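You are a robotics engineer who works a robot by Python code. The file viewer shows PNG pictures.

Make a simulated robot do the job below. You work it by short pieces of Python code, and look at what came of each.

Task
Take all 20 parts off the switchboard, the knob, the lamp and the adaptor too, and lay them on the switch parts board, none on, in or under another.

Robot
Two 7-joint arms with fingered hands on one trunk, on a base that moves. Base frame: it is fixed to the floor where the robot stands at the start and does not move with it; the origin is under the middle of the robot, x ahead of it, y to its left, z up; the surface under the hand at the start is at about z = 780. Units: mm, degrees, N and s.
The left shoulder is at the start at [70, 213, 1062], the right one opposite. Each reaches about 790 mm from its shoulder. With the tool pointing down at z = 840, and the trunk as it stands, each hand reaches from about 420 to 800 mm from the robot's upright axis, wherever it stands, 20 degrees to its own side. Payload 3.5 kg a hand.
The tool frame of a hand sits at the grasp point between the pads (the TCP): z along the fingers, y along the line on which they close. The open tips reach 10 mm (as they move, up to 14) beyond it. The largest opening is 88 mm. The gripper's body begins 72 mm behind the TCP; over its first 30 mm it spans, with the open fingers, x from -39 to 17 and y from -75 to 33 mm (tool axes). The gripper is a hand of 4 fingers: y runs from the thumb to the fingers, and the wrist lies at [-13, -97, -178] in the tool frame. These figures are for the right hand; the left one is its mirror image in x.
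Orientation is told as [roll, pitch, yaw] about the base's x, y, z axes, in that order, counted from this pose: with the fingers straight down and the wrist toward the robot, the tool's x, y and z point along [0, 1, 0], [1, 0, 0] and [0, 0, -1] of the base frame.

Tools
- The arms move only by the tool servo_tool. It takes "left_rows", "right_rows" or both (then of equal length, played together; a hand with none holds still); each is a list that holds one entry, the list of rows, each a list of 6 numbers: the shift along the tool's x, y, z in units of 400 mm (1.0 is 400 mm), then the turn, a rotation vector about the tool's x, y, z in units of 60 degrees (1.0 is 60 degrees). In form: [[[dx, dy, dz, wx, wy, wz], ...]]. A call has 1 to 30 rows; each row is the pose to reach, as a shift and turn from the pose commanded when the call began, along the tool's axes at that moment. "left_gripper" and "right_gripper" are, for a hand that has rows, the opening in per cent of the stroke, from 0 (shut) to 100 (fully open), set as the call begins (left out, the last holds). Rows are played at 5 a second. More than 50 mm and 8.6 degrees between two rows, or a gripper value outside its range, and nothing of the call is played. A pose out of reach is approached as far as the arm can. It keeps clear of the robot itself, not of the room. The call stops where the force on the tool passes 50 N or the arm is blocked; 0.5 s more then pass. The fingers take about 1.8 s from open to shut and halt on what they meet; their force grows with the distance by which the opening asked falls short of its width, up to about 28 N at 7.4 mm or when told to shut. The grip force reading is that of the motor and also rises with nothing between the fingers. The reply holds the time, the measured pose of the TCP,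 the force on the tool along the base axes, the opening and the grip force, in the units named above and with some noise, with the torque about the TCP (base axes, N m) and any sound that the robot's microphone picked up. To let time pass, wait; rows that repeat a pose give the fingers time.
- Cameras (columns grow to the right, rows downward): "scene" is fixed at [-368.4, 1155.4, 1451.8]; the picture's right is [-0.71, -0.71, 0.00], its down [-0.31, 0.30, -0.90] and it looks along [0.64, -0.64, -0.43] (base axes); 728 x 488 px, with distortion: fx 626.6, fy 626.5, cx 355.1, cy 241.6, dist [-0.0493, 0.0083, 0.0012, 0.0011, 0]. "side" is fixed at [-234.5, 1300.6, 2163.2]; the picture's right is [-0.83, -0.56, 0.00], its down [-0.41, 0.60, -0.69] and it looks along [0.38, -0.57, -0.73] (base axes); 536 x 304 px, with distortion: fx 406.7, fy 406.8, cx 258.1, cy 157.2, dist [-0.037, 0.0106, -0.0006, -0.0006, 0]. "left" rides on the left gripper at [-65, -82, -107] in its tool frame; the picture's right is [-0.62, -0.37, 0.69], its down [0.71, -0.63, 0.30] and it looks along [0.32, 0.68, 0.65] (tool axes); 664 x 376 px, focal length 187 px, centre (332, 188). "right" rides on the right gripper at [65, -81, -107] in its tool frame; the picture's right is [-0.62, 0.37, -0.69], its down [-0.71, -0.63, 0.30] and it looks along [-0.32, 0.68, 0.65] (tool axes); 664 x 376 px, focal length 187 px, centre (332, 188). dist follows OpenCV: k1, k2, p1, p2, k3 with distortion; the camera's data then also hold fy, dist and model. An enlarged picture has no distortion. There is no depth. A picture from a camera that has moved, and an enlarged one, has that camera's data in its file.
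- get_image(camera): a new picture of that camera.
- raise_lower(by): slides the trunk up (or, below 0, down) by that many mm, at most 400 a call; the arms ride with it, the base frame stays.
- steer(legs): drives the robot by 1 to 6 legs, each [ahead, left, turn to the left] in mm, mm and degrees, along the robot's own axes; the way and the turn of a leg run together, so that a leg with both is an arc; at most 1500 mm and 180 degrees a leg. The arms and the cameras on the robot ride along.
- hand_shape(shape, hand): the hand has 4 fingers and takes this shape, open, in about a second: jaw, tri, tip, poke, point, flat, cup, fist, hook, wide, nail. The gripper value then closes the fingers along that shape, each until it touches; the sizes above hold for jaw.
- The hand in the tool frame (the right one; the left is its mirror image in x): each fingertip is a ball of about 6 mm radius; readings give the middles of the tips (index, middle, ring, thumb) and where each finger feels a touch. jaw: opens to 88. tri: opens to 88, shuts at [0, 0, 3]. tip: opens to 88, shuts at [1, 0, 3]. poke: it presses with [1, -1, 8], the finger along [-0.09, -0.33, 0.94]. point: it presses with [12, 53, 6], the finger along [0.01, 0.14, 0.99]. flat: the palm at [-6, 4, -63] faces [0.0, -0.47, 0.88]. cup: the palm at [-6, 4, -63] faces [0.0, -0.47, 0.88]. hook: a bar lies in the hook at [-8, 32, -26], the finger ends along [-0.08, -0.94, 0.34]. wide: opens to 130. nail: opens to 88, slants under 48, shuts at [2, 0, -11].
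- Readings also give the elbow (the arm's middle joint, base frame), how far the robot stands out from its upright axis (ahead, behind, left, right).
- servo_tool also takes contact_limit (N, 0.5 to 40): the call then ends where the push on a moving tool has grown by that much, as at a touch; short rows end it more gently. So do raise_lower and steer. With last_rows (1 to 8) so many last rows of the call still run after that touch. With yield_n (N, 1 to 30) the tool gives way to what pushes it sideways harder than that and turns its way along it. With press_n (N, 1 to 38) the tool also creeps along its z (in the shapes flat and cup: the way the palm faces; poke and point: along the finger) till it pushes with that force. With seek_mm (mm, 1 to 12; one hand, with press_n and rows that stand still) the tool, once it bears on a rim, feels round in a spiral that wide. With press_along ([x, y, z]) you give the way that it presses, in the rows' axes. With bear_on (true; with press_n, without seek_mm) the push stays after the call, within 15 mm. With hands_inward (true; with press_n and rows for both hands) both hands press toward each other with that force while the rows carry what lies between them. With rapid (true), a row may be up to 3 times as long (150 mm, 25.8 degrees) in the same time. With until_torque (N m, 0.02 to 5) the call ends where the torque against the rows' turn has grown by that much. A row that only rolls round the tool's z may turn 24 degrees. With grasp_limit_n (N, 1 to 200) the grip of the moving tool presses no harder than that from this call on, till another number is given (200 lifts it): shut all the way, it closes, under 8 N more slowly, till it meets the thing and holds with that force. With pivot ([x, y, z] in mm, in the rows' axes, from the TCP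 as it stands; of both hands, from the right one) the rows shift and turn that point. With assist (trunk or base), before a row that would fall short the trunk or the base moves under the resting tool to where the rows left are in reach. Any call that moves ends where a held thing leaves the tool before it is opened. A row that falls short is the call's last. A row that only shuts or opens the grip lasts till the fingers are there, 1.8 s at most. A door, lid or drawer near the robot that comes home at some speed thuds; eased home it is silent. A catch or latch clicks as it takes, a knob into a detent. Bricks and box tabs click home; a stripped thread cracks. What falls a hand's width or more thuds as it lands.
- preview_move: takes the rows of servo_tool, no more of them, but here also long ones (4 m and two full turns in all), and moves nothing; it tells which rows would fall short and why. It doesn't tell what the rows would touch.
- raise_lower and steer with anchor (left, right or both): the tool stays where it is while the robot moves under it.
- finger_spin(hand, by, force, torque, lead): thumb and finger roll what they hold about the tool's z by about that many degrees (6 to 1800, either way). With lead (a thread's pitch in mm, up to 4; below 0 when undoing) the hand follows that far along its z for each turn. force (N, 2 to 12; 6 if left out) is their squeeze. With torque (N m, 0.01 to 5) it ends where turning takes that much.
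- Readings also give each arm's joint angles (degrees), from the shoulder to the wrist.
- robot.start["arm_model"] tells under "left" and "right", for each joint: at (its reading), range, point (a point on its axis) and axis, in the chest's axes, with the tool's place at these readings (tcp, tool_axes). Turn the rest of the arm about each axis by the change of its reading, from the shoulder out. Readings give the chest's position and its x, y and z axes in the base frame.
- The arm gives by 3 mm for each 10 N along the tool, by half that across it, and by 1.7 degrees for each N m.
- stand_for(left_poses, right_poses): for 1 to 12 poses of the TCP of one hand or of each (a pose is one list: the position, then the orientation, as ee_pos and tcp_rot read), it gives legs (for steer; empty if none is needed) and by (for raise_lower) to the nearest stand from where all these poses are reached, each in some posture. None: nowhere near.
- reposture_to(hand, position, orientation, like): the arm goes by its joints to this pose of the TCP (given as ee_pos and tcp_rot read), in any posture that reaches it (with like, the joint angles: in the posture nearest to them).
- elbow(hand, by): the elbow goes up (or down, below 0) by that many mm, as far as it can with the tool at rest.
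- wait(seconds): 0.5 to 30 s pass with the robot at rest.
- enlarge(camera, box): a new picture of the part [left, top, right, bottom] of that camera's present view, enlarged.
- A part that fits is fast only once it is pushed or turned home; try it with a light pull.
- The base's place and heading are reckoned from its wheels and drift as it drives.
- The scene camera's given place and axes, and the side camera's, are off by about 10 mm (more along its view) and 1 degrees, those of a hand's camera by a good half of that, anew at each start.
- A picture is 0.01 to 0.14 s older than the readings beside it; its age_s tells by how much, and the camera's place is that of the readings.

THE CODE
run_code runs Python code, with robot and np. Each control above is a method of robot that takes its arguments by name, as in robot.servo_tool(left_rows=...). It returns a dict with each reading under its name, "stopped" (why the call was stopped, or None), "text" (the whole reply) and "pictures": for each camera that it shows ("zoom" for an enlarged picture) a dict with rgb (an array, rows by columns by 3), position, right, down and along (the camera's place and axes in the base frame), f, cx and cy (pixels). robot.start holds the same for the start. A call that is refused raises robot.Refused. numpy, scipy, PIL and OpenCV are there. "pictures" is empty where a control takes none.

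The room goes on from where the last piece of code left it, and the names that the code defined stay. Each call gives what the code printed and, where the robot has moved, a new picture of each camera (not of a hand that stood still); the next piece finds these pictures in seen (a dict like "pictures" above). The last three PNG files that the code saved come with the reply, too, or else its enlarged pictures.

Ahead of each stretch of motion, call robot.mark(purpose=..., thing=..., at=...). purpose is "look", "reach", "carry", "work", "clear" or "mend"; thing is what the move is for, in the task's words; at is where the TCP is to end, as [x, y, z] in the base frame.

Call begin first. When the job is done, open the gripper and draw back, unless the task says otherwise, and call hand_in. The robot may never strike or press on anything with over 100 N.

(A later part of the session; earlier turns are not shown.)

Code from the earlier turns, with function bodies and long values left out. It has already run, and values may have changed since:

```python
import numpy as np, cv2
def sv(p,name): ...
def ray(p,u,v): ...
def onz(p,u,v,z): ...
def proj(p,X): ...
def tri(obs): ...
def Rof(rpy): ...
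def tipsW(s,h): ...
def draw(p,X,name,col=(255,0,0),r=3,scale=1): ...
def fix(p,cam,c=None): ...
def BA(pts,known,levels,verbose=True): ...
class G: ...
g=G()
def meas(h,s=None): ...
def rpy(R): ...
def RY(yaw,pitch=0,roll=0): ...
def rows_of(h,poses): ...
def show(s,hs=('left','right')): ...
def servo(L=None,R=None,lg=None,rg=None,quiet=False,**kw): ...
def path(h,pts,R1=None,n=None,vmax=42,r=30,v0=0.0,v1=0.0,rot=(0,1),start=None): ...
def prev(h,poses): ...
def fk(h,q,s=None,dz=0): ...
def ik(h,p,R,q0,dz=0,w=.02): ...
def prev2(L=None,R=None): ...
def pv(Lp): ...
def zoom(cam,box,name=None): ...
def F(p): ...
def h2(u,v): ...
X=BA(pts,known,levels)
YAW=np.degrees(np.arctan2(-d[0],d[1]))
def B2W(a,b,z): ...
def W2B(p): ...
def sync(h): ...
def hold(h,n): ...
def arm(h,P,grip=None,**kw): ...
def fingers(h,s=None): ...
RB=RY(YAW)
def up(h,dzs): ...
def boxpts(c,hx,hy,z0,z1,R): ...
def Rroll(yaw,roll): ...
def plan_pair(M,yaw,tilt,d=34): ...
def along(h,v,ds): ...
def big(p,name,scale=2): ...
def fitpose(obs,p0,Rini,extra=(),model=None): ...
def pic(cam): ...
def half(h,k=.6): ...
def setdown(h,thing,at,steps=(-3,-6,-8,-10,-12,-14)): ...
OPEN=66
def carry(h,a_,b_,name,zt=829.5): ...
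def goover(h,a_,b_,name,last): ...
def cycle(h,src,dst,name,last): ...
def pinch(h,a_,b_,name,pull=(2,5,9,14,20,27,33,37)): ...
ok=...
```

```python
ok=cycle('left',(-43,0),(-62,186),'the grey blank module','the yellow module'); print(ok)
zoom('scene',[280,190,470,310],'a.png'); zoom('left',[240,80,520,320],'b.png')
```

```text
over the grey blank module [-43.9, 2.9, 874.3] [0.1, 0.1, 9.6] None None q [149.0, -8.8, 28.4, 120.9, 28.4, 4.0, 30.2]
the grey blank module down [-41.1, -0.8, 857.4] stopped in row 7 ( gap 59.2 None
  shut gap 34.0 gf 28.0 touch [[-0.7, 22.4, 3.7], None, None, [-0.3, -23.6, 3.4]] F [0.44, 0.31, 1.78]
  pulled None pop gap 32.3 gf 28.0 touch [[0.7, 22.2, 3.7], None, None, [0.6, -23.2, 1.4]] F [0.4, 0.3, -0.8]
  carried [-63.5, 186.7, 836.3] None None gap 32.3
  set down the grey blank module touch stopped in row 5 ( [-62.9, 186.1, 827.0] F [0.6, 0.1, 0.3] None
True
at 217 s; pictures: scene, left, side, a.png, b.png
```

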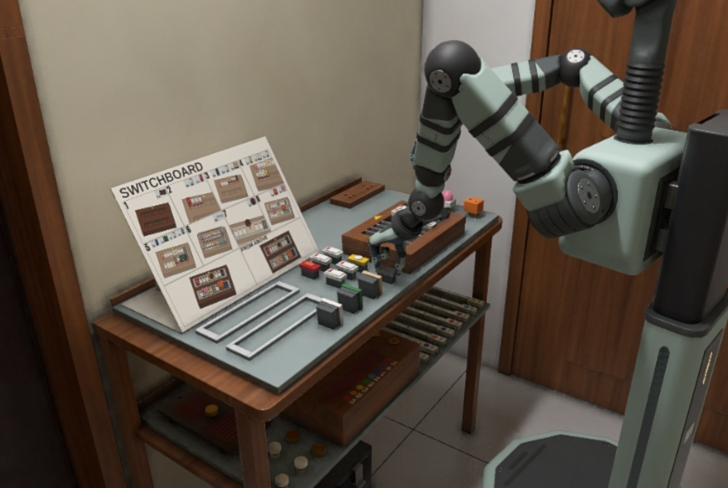

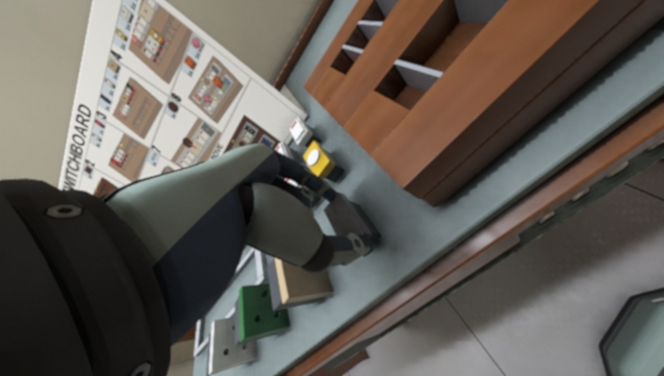

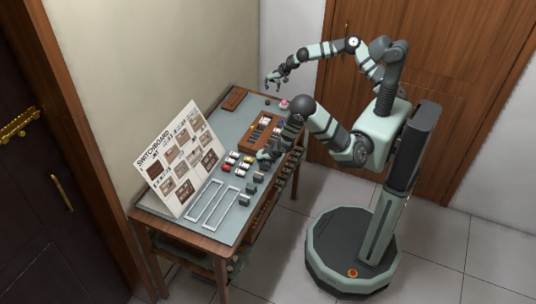

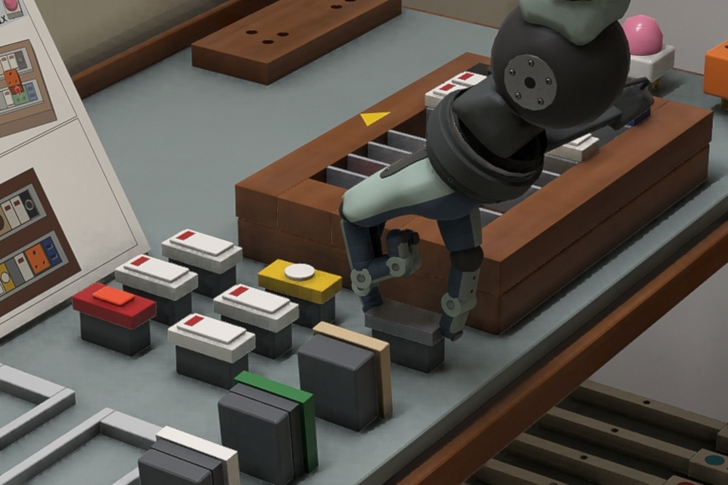

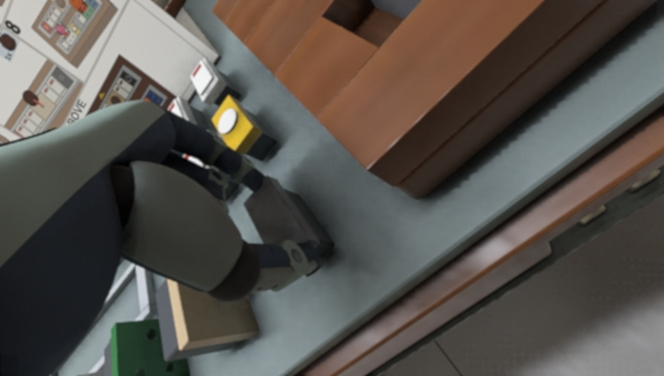

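```python
pl=g.cmd['left'][0]
park=np.array([470,380,1060.])
PL=path('left',[pl+[0,0,75],park],RB,r=40,n=11)
half('right',.7)
tgt=B2W(43,-92,876)
PR=path('right',[tgt+[0,0,26],tgt],RB,r=26,n=9)
t=prev2(PL,PR+[PR[-1]]*2); print(t.split('\n')[0])
if t.startswith('every'):
    robot.mark(purpose='clear',thing='the grey blank module',at=park.tolist())
    s=arm('left',hold('left',1),OPEN,quiet=True)
    robot.mark(purpose='reach',thing='the black module',at=B2W(43,-92,858).round(1).tolist())
    g.s=robot.hand_shape(shape='tip',hand='right')
    s=servo(L=PL,R=PR,rg=OPEN); fingers('right')
R14=zoom('right',[180,120,420,300]); draw(F(R14),[B2W(43+sa*22.4,b+sb*11.2,857) for b in (-92,-69,-46) for sa in(-1,1) for sb in (-1,1)]+list(tipsW(g.s,'right')),'a.png',scale=2,r=3)
for sp in [(150,-150),(150,-192),(78,-192),(6,-192),(-66,-192)]: print(sp,prev('right',[(B2W(*sp,895),RB),(B2W(*sp,826),RB)]).split('\n')[0])
```

```text
every row is in reach
t 223.4 stopped None
  left [468.6, 379.4, 1060.2] [-0.3, 0.0, 9.8] F [0.8, 0.0, -0.1] T [0.02, 0.0, -0.01] gap 59.7 gf 0.0
  right [583.1, 6.6, 877.3] [0.2, 0.1, 9.6] F [0.3, 0.0, 0.2] T [0.0, -0.02, -0.04] gap 55.3 gf 0.1
   left joints allow a turn about the tool's z of [140.0, -140.0]
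   right joints allow a turn about the tool's z of [50.0, -110.0]
  tips [[0.4, 34.0, 2.9], [-7.5, -3.1, -37.6], [-21.3, -5.9, -46.0], [0.8, -35.1, 1.9]] B [ 43.7 -91.5 877.3] q [120.3, 3.6, 54.9, 85.6, 48.3, 3.1, -15.1]
(150, -150) every row is in reach
(150, -192) every row is in reach
(78, -192) every row is in reach
(6, -192) every row is in reach
(-66, -192) every row is in reach
at 223 s; pictures: scene, right, left, side, a.png
```

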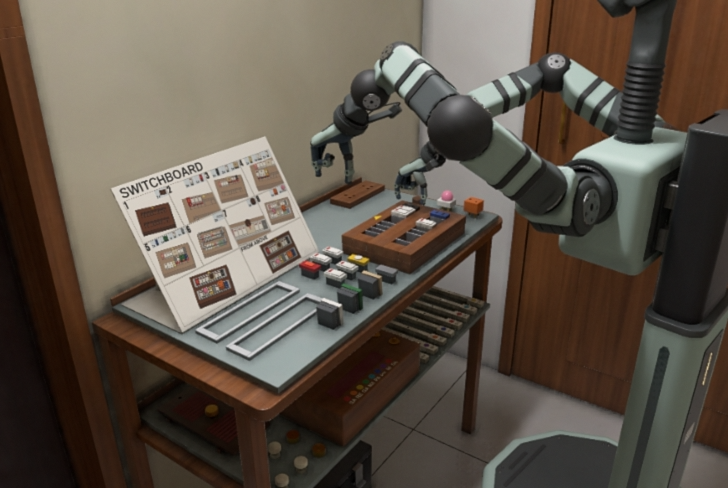

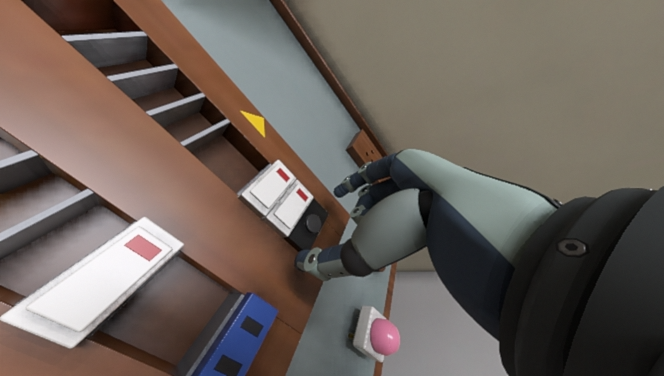

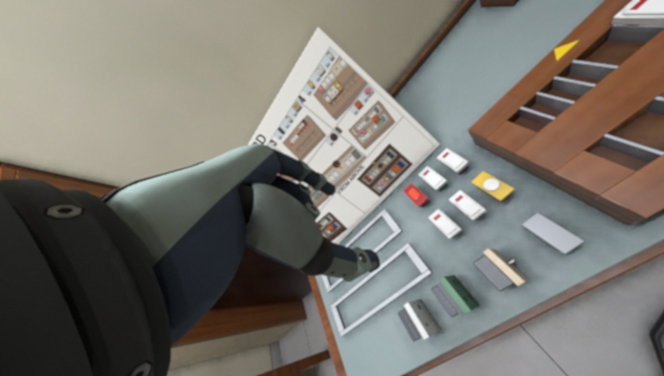

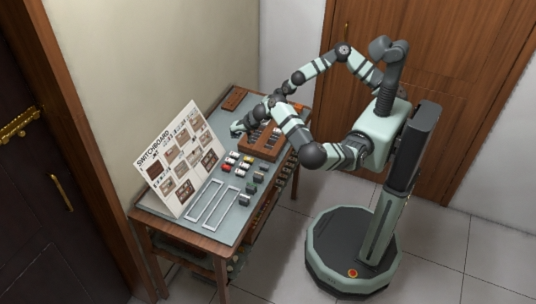

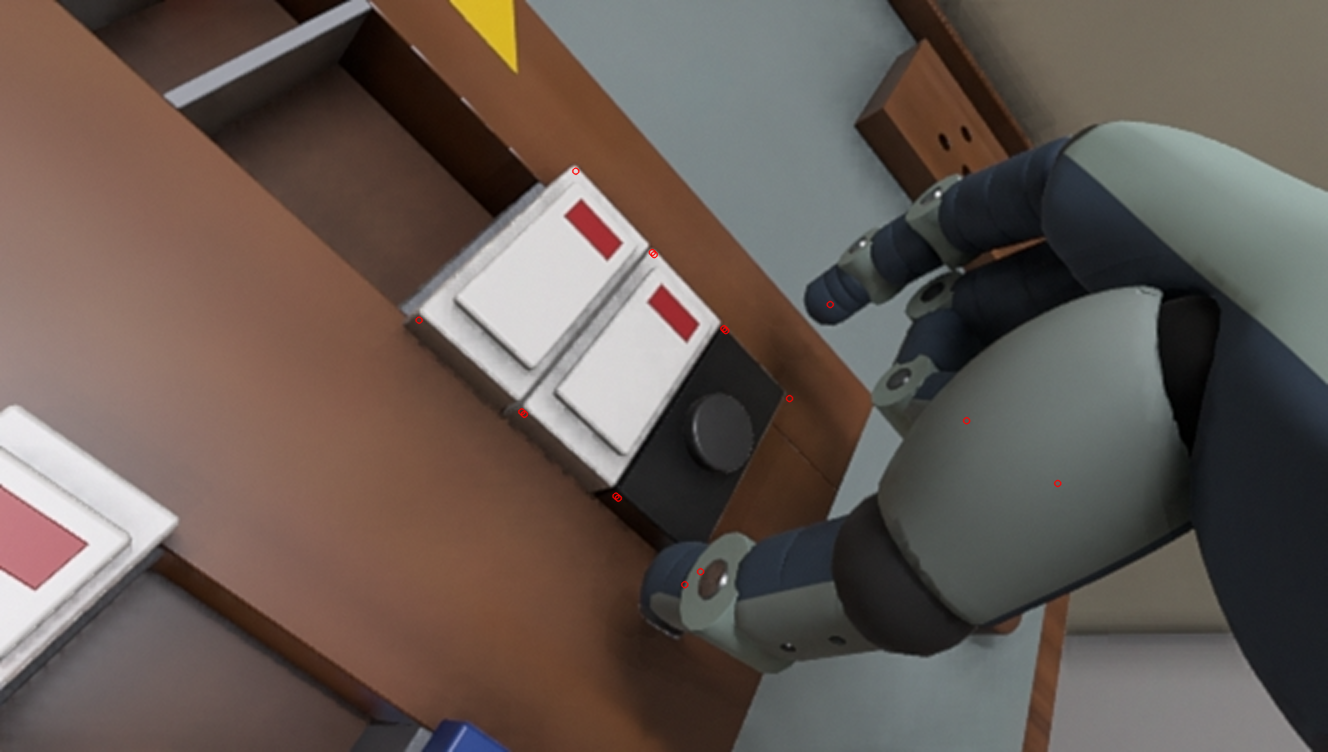

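```python
ok=pinch('right',43,-92,'the black module') and carry('right',158,-195,'the black module'); print(ok)
zoom('right',[180,100,420,320],'a.png')
```

```text
the black module down [43.1, -91.0, 858.5] stopped in row 8 ( gap 61.1 [[1.1, 38.6, 10.3], None, None, None]
  shut gap 44.0 gf 4.3 touch [[2.4, 27.8, 7.4], None, None, [0.2, -23.2, 1.8]] F [-0.07, 0.11, 1.39]
  pulled None pop gap 33.5 gf 28.6 touch [[0.7, 23.1, 2.9], None, None, [0.1, -21.5, 3.1]] F [-0.3, 0.3, 0.1]
  carried [159.4, -195.4, 835.1] None None gap 33.2
  set down the black module touch stopped in row 5 ( [158.8, -195.6, 828.8] F [0.1, 0.4, 0.5] None
True
at 233 s; pictures: scene, right, side, a.png
```

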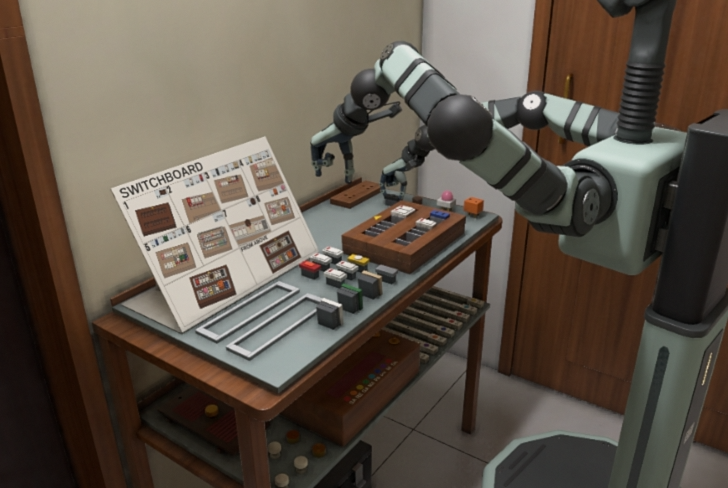

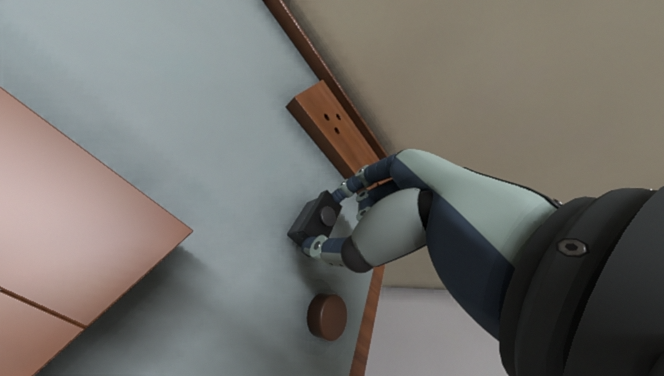

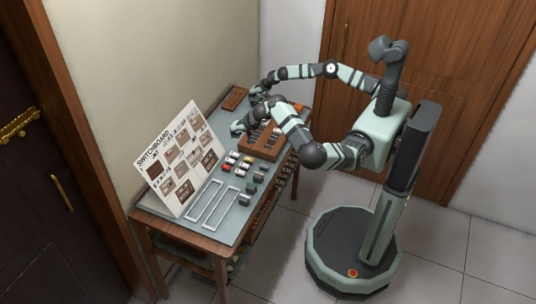

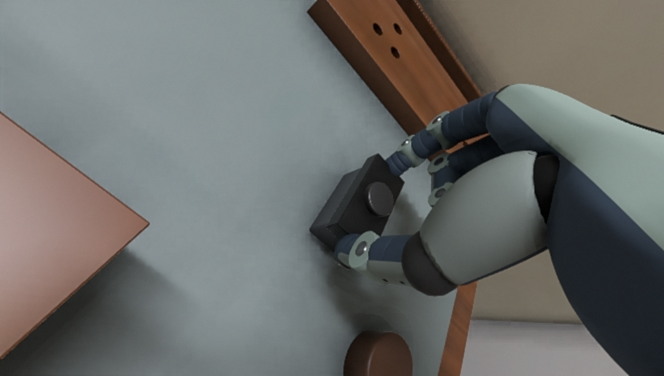

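```python
ok=cycle('right',(43,-69),(158,-152),'a white switch module','the black module'); print(ok)
if ok: ok=cycle('right',(43,-46),(84,-190),'a white switch module','a white switch module'); print(ok)
zoom('right',[140,60,440,340],'a.png')
```

```text
over a white switch module [43.0, -70.1, 873.8] [-0.2, -0.3, 9.6] None None q [120.9, -0.9, 53.9, 84.0, 48.0, 2.1, -11.9]
a white switch module down [42.5, -68.2, 858.7] stopped in row 7 ( gap 58.3 None
  shut gap 39.5 gf 28.4 touch [[4.5, 22.6, 3.3], None, None, [0.1, -23.3, 1.9]] F [0.26, -0.25, 0.76]
  pulled None pop gap 32.6 gf 28.4 touch [[-1.0, 23.7, 3.1], None, None, [1.0, -22.1, 2.0]] F [-0.4, 0.0, 0.6]
  carried [158.0, -151.1, 836.5] None None gap 32.2
  set down a white switch module touch stopped in row 5 ( [157.8, -150.6, 828.2] F [-0.5, -0.6, 1.5] None
True
over a white switch module [43.6, -46.1, 875.5] [-0.1, 0.0, 9.7] None None q [121.2, -4.9, 53.4, 81.0, 47.6, 0.0, -10.1]
a white switch module down [44.6, -46.7, 857.3] stopped in row 8 ( gap 57.0 None
  shut gap 39.4 gf 28.3 touch [[2.4, 22.4, 5.2], None, None, [0.3, -23.8, 2.2]] F [-0.03, -0.03, 0.36]
  pulled None pop gap 32.7 gf 27.7 touch [[1.1, 22.1, 2.9], None, None, [-0.4, -22.7, 2.5]] F [0.3, 0.4, -0.9]
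  carried [82.8, -188.2, 836.5] None None gap 32.3
  set down a white switch module touch stopped in row 5 ( [84.1, -189.3, 828.8] F [0.9, 0.5, 0.5] None
True
at 260 s; pictures: scene, right, side, a.png
```

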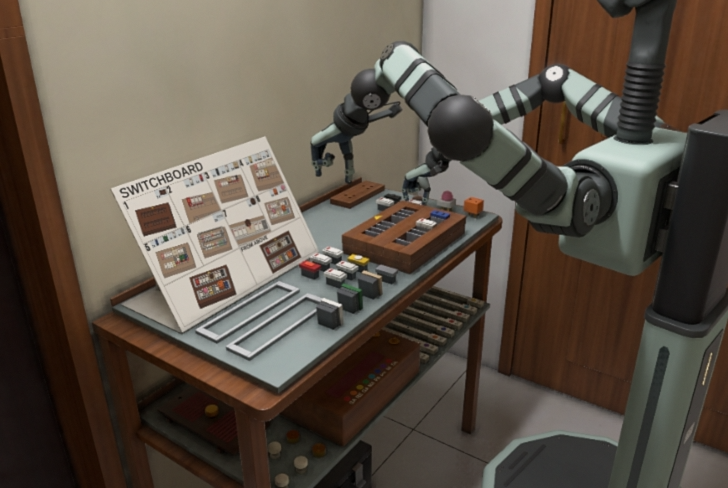

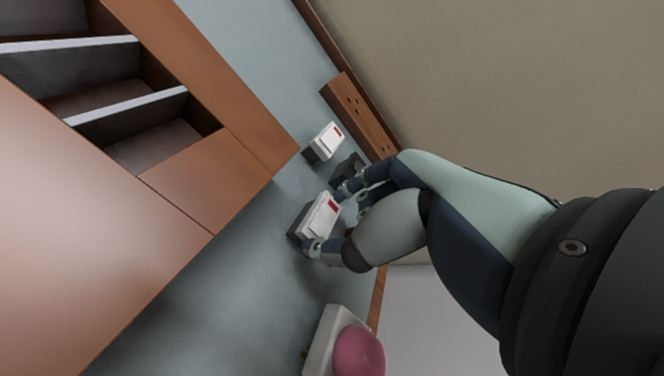

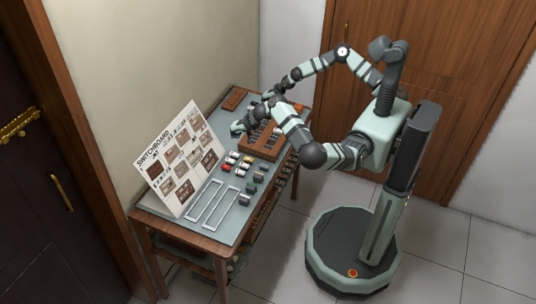

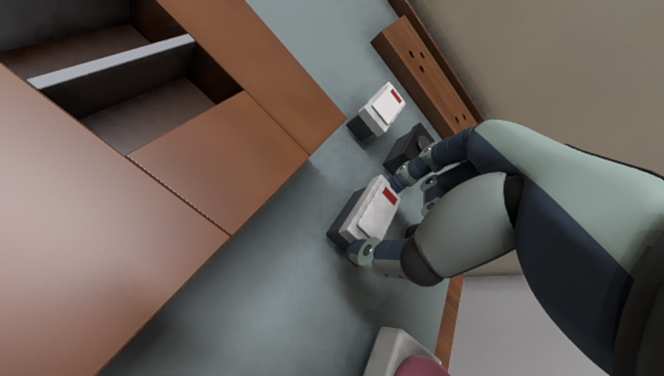

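```python
ok=cycle('right',(-43,-92),(10,-186),'the blue module','a white switch module'); print(ok)
if ok: ok=cycle('right',(-43,-23),(-64,-186),'a white switch module','the blue module'); print(ok)
zoom('right',[140,60,440,360],'a.png')
```

```text
over the blue module [-44.6, -91.2, 874.6] [-0.2, -0.1, 9.7] None None q [129.6, 6.7, 54.2, 110.8, 49.8, 10.3, 1.5]
the blue module down [-44.0, -91.9, 857.8] stopped in row 8 ( gap 60.5 None
  shut gap 33.6 gf 28.3 touch [[0.9, 21.8, 2.4], None, None, [0.1, -22.8, 2.5]] F [-0.07, 0.19, 0.06]
  pulled None None gap 32.4 gf 28.0 touch [[-1.0, 22.6, 3.9], None, None, [0.2, -23.0, 1.7]] F [0.4, 1.1, -7.9]
False
at 270 s; pictures: scene, right, side, a.png
```

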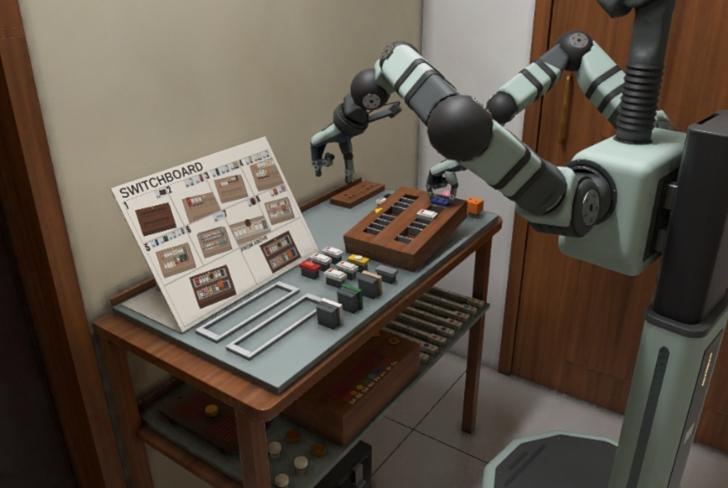

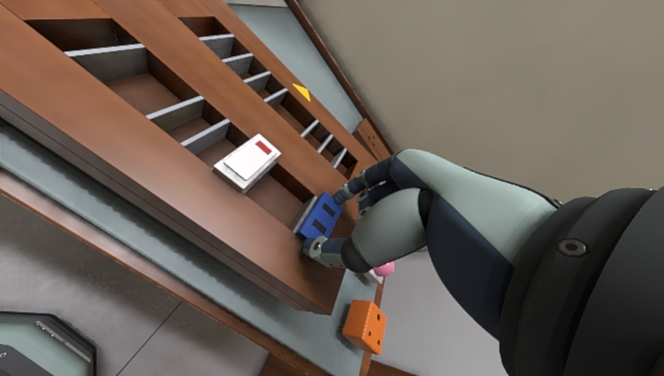

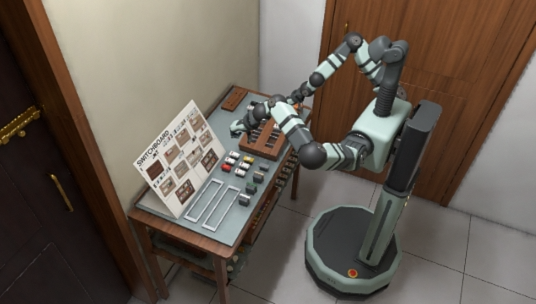

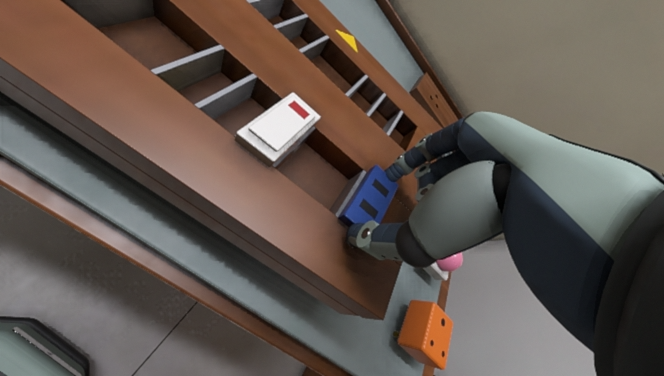

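```python
print(W2B(g.s['right_ee_pos']).round(1),W2B(g.cmd['right'][0]).round(1))
p=g.cmd['right'][0]
robot.mark(purpose='mend',thing='the switchboard',at=(p-[0,0,37]).round(1).tolist())
s=arm('right',up('right',[-2,-6,-11,-16,-21,-25.5,-29,-32,-34,-35.5,-36.5,-37])); fingers('right')
S15=zoom('scene',[338,185,478,280]); draw(F(S15),[X[k] for k in X if k.startswith('box')],'a.png',scale=2,r=3)
```

```text
[-42.6 -93.  895.3] [-44.  -91.9 894.8]
t 272.2 stopped None
  right [497.2, -8.5, 860.8] [-0.2, -0.1, 9.6] F [-3.1, -2.7, 1.4] T [-0.01, 0.09, -0.01] gap 31.6 gf 28.5
   right_touch [[-1.7, 21.9, 2.3], None, None, [-1.2, -23.2, 1.8]]
   right joints allow a turn about the tool's z of [60.0, -200.0]
  tips [[-1.1, 24.8, 2.9], [-7.1, -2.0, -49.5], [-21.9, -3.5, -54.5], [-2.6, -25.9, 1.3]] B [-43.5 -92.  860.8] q [128.1, 5.7, 52.4, 110.1, 48.2, 11.9, 1.5]
at 272 s; pictures: scene, right, side, a.png
```

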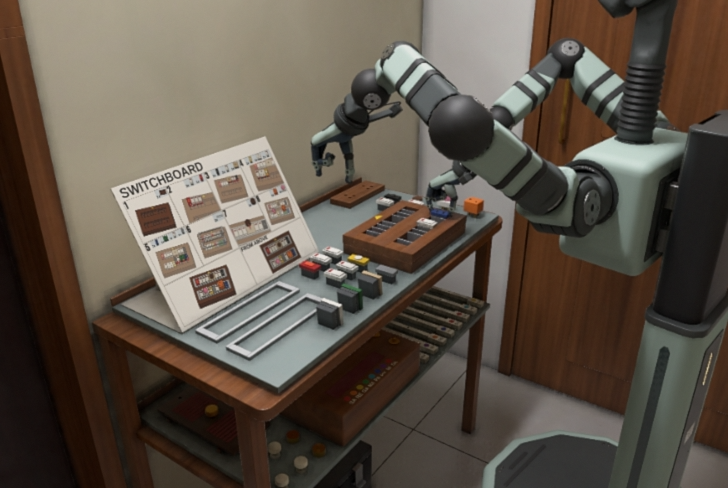

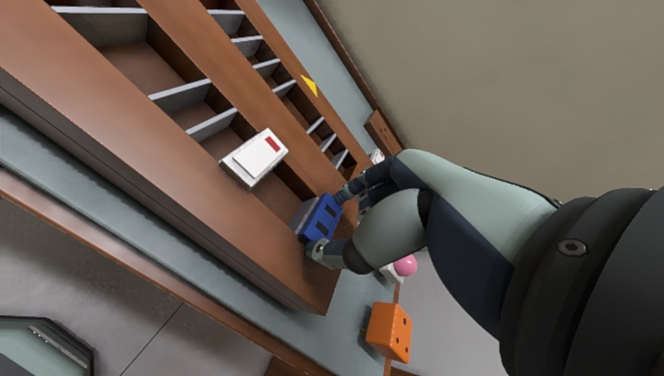

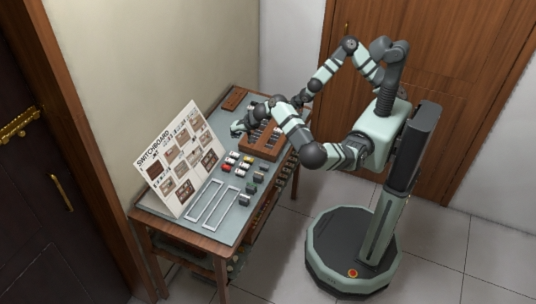

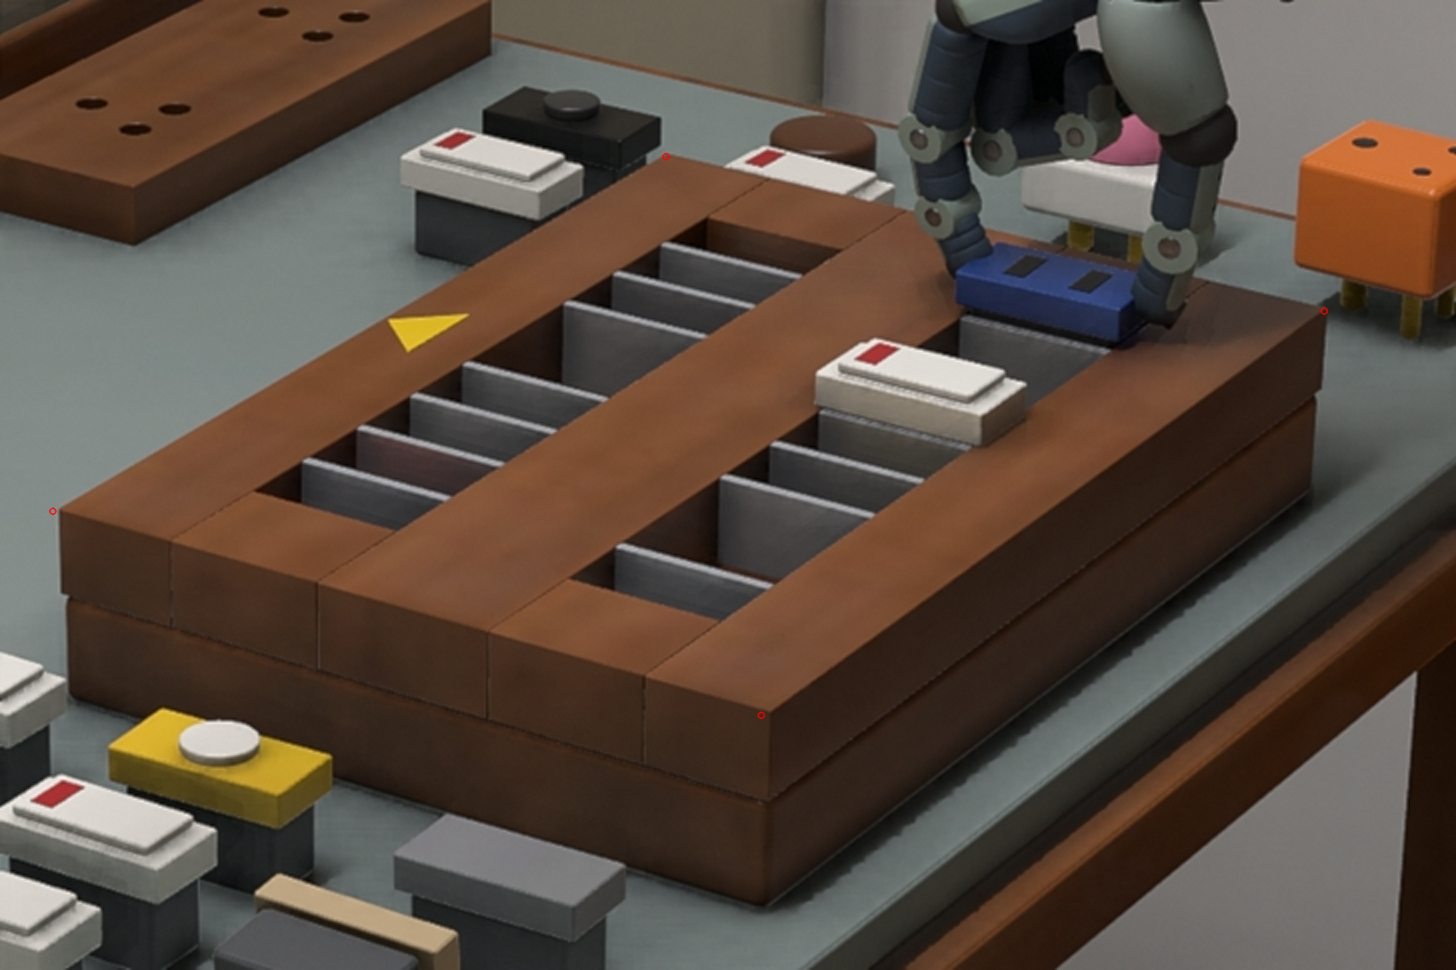

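```python
RP=RY(YAW-72)
hp=B2W(0,60,848+8+8)
PL=path('left',[hp+[0,25,70],hp],RP,r=60,n=17,rot=(0,.85))
t=prev2(PL+[(hp-[0,0,9],RP)]); print(t.split('\n')[0])
t2=prev2([PL[5],PL[10],(hp-[0,0,9],RP)]+[(hp-[0,0,9],RP)]*4,[g.cmd['right']]*3+[(B2W(-43,-92,897),RB),(B2W(-43,-23,890),RB),(B2W(-43,-23,857),RB),(B2W(-43,-23,897),RB)]); print(t2.split('\n')[0])
if t.startswith('every') and t2.startswith('every'):
    robot.mark(purpose='reach',thing='the switchboard, to hold it down',at=(hp-[0,0,8]).round(1).tolist())
    g.s=robot.hand_shape(shape='poke',hand='left'); print(g.s['left_fingertips'])
    s=arm('left',PL); fingers('left')
zoom('scene',[338,165,478,280],'a.png')
```

```text
every row is in reach
every row is in reach
[[-0.7, 4.2, 4.1], [7.4, -3.4, -38.1], [20.7, -6.0, -43.3], [-10.4, 1.5, -31.1]]
t 278.2 stopped None
  left [513.5, 148.7, 867.5] [0.0, -0.1, -62.1] F [0.3, 0.1, 0.5] T [0.03, 0.0, 0.01] gap 0.1 gf 0.1
   right_touch [[-1.1, 21.6, 2.8], None, None, [-1.3, -23.1, 2.4]]
   left joints allow a turn about the tool's z of [160.0, -120.0]
  tips [[-3.5, -2.6, 1.0], [7.8, -3.4, -38.9], [21.1, -6.1, -45.2], [-5.4, -2.9, -33.3]] B [ -1.1  60.3 867.5] q [124.4, 43.1, 46.0, 103.1, 26.7, -19.9, -83.7]
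at 278 s; pictures: scene, left, side, a.png
```

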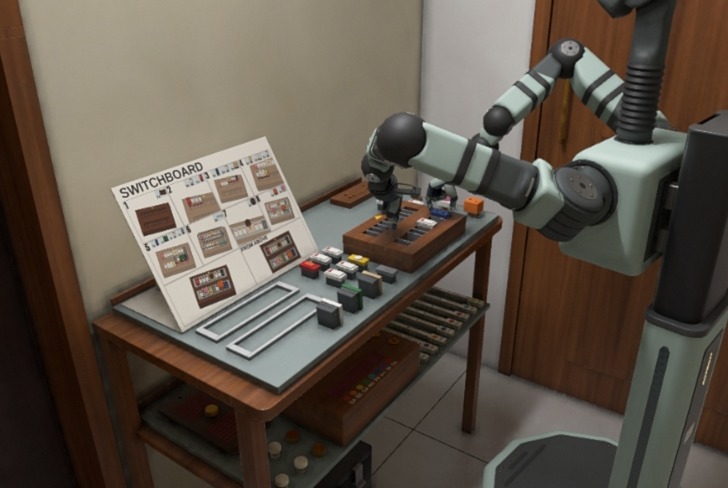

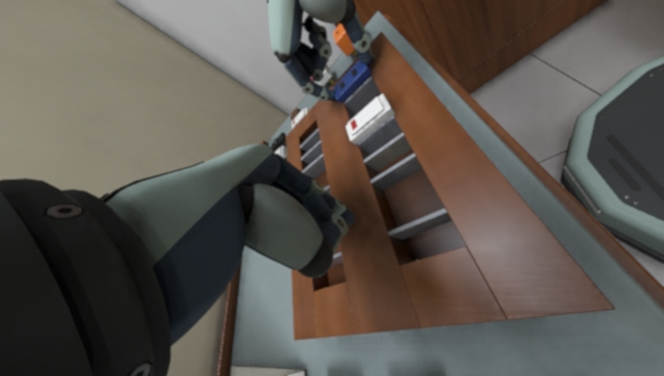

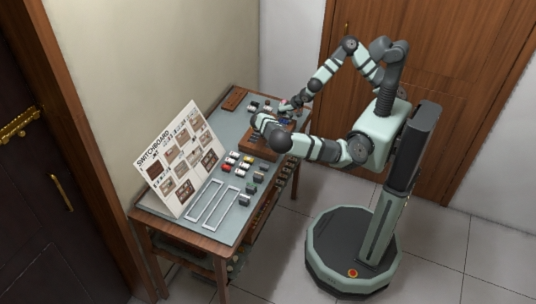

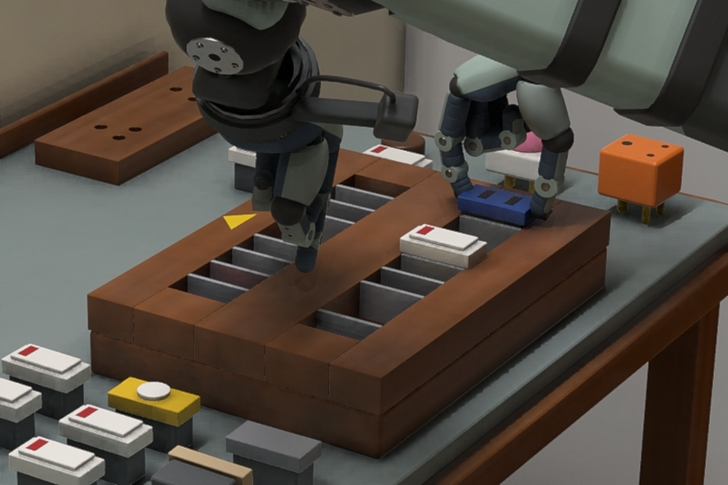

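```python
robot.mark(purpose='work',thing='the switchboard, to hold it down',at=(hp-[0,0,8]).round(1).tolist())
s=arm('left',up('left',[-3,-5,-6,-6,-6,-6,-6,-6]),press_n=18,press_along=[0,0,1],bear_on=True); fingers('left'); show(s,['right']); fingers('right')
zoom('left',[300,20,420,130],'a.png')
```

```text
t 280.3 stopped None
  left [515.2, 147.0, 855.0] [0.3, -0.7, -62.3] F [-3.8, 3.2, 19.1] T [0.0, 0.13, -0.02] gap 0.1 gf 0.0
   left_mean force [-1.33, 0.51, 19.28]
   left_still pressing with 18
   left_touch [[-5.0, -1.0, 6.6], None, None, None]
   right_mean force [2.35, -1.79, 1.63]
   right_touch [[-1.2, 21.7, 2.9], None, None, [-0.5, -23.8, 1.3]]
   left joints allow a turn about the tool's z of [160.0, -120.0]
  tips [[-2.6, -4.0, 1.1], [7.8, -3.4, -38.9], [21.1, -6.1, -45.2], [-5.4, -2.9, -33.3]] B [3.00e-01 5.83e+01 8.55e+02] q [122.6, 42.8, 45.5, 102.7, 24.7, -18.7, -84.7]
t 280.3 stopped None
  right [497.0, -9.8, 860.7] [-0.2, -0.3, 9.6] F [2.8, -1.7, 1.7] T [0.0, -0.05, 0.0] gap 32.2 gf 27.8
   left_mean force [-1.33, 0.51, 19.28]
   left_still pressing with 18
   left_touch [[-5.0, -1.0, 6.6], None, None, None]
   right_mean force [2.35, -1.79, 1.63]
   right_touch [[-1.2, 21.7, 2.9], None, None, [-0.5, -23.8, 1.3]]
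   left joints allow a turn about the tool's z of [160.0, -120.0]
  tips [[-0.6, 24.9, 3.2], [-7.1, -2.0, -49.5], [-21.9, -3.5, -54.5], [-0.8, -25.5, 1.4]] B [-43.9 -93.2 860.7] q [128.1, 5.7, 52.3, 110.1, 48.1, 12.0, 1.4]
at 280 s; pictures: scene, left, side, a.png
```

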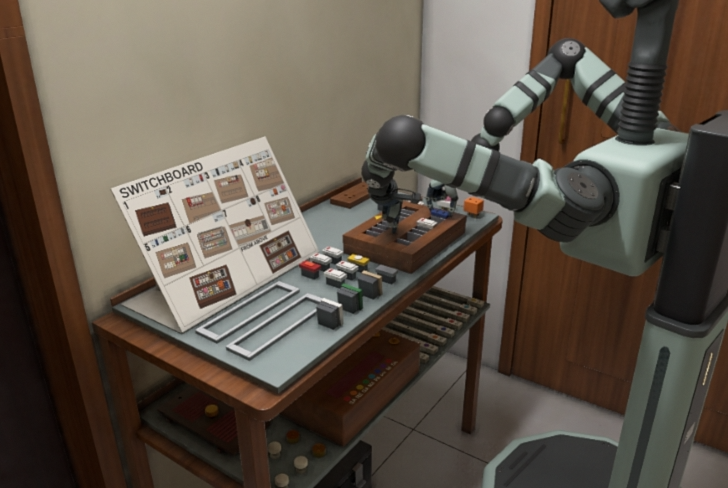

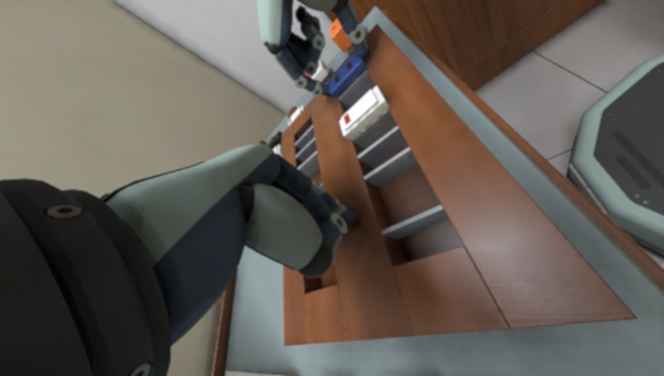

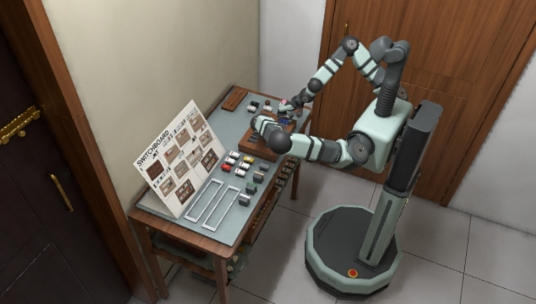

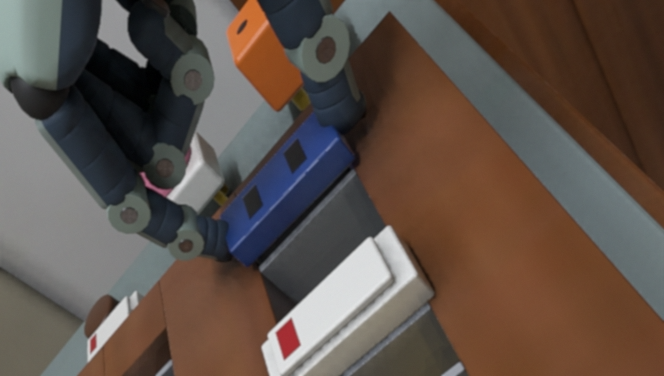

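```python
robot.mark(purpose='work',thing='the blue module',at=(g.cmd['right'][0]+[0,0,39]).round(1).tolist())
s=arm('right',up('right',[2,4.5,7,9.5,12,14])); fingers('right'); show(s,['left'])
zoom('left',[300,10,420,130],'a.png'); zoom('scene',[400,175,480,255],'b.png')
```

```text
t 282.0 stopped None
  right [496.7, -7.4, 874.7] [-0.3, -0.3, 9.9] F [1.6, -0.2, -1.3] T [0.0, -0.03, 0.04] gap 32.2 gf 27.9
   left_still pressing with 18
   left_touch [[-4.2, 1.6, 7.9], None, None, None]
   right_touch [[-0.9, 22.0, 3.1], None, None, [0.9, -22.8, 1.4]]
   right joints allow a turn about the tool's z of [60.0, -200.0]
   heard pop
  tips [[-0.6, 24.9, 3.2], [-7.1, -2.0, -49.5], [-21.9, -3.5, -54.5], [0.4, -26.0, 1.6]] B [-43.8 -90.8 874.7] q [129.8, 6.1, 53.1, 110.2, 48.5, 10.0, 1.2]
t 282.0 stopped None
  left [515.0, 148.9, 856.1] [0.3, -0.7, -62.3] F [-4.8, 5.6, 19.3] T [-0.03, 0.08, -0.03] gap 0.1 gf 0.1
   left_still pressing with 18
   left_touch [[-4.2, 1.6, 7.9], None, None, None]
   right_touch [[-0.9, 22.0, 3.1], None, None, [0.9, -22.8, 1.4]]
   right joints allow a turn about the tool's z of [60.0, -200.0]
   heard pop
at 282 s; pictures: scene, right, side, a.png, b.png
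```

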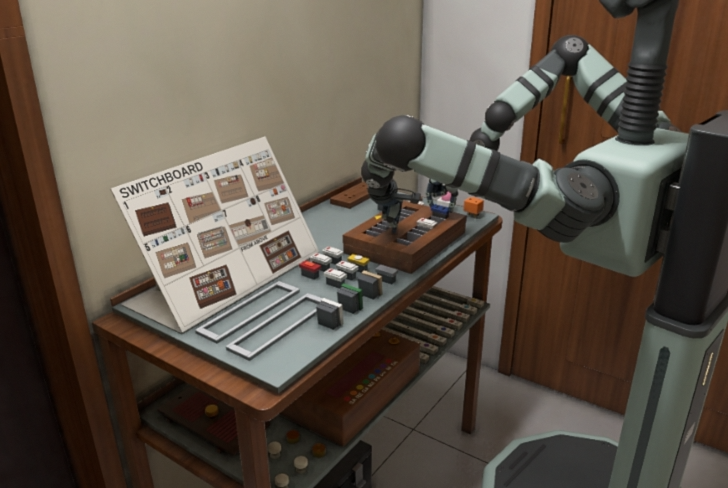

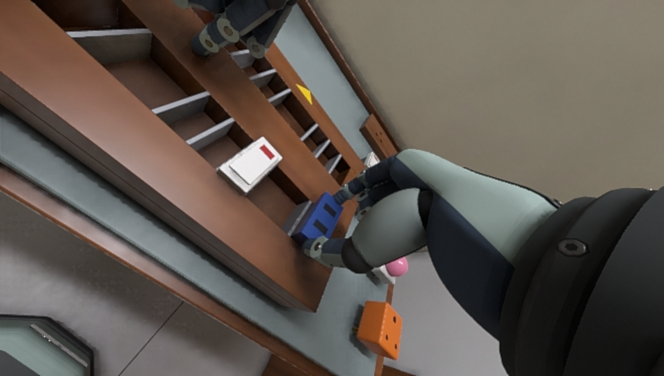

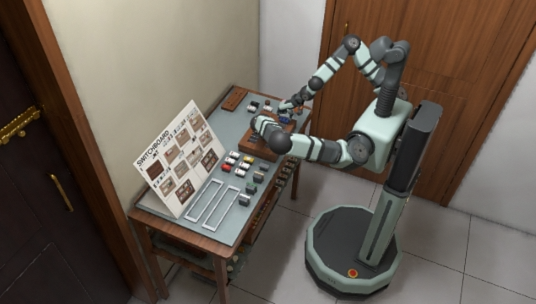

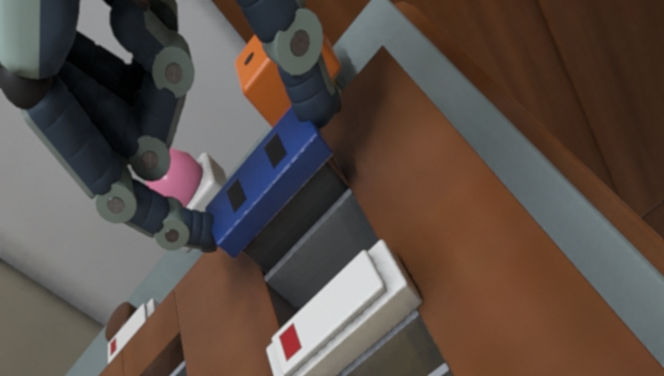

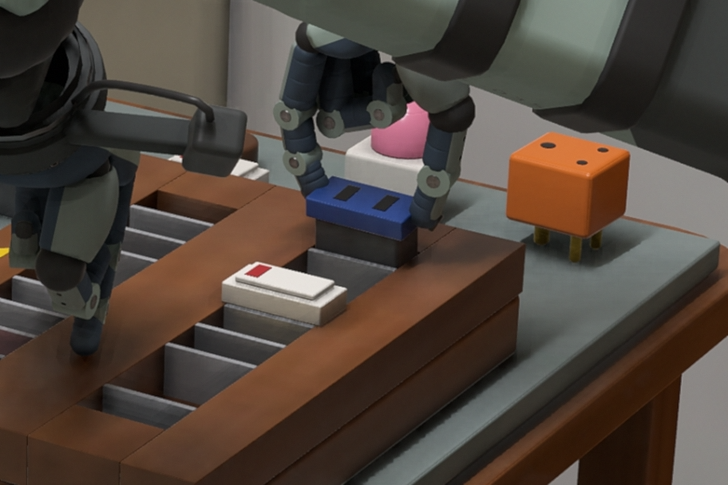

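```python
s=arm('right',up('right',[4,10,17,22,25])); fingers('right')
R16=zoom('right',[190,120,400,290]); pR,RR=meas('right')
draw(F(R16),boxpts(pR,11.2,22.4,1.5,10.5,RR)+[B2W(-43+sa*22.4,-23+sb*11.2,857) for sa in(-1,1) for sb in (-1,1)],'a.png',scale=2,r=3)
S16=zoom('scene',[410,175,470,240]); draw(F(S16),boxpts(pR,11.2,22.4,1.5,10.5,RR)+boxpts(pR,9,19,30,30.5,RR)+[B2W(-43+sa*22.4,-23+sb*11.2,857) for sa in(-1,1) for sb in (-1,1)],'b.png',scale=2,r=3)
```

```text
t 284.2 stopped None
  right [495.9, -9.5, 896.1] [-0.2, -0.2, 9.7] F [0.0, 0.8, 0.4] T [0.0, 0.0, 0.01] gap 32.3 gf 28.0
   left_still pressing with 18
   left_touch [[-3.8, 4.2, 9.2], None, None, None]
   right_touch [[-1.5, 22.8, 2.9], None, None, [-1.2, -21.8, 1.5]]
   right joints allow a turn about the tool's z of [60.0, -210.0]
  tips [[-0.6, 24.9, 3.2], [-7.1, -2.0, -49.5], [-21.9, -3.5, -54.5], [-0.5, -24.7, 2.0]] B [-45.  -92.7 896.1] q [132.7, 7.0, 54.3, 109.8, 49.3, 6.5, 0.7]
at 284 s; pictures: scene, right, side, a.png, b.png
```

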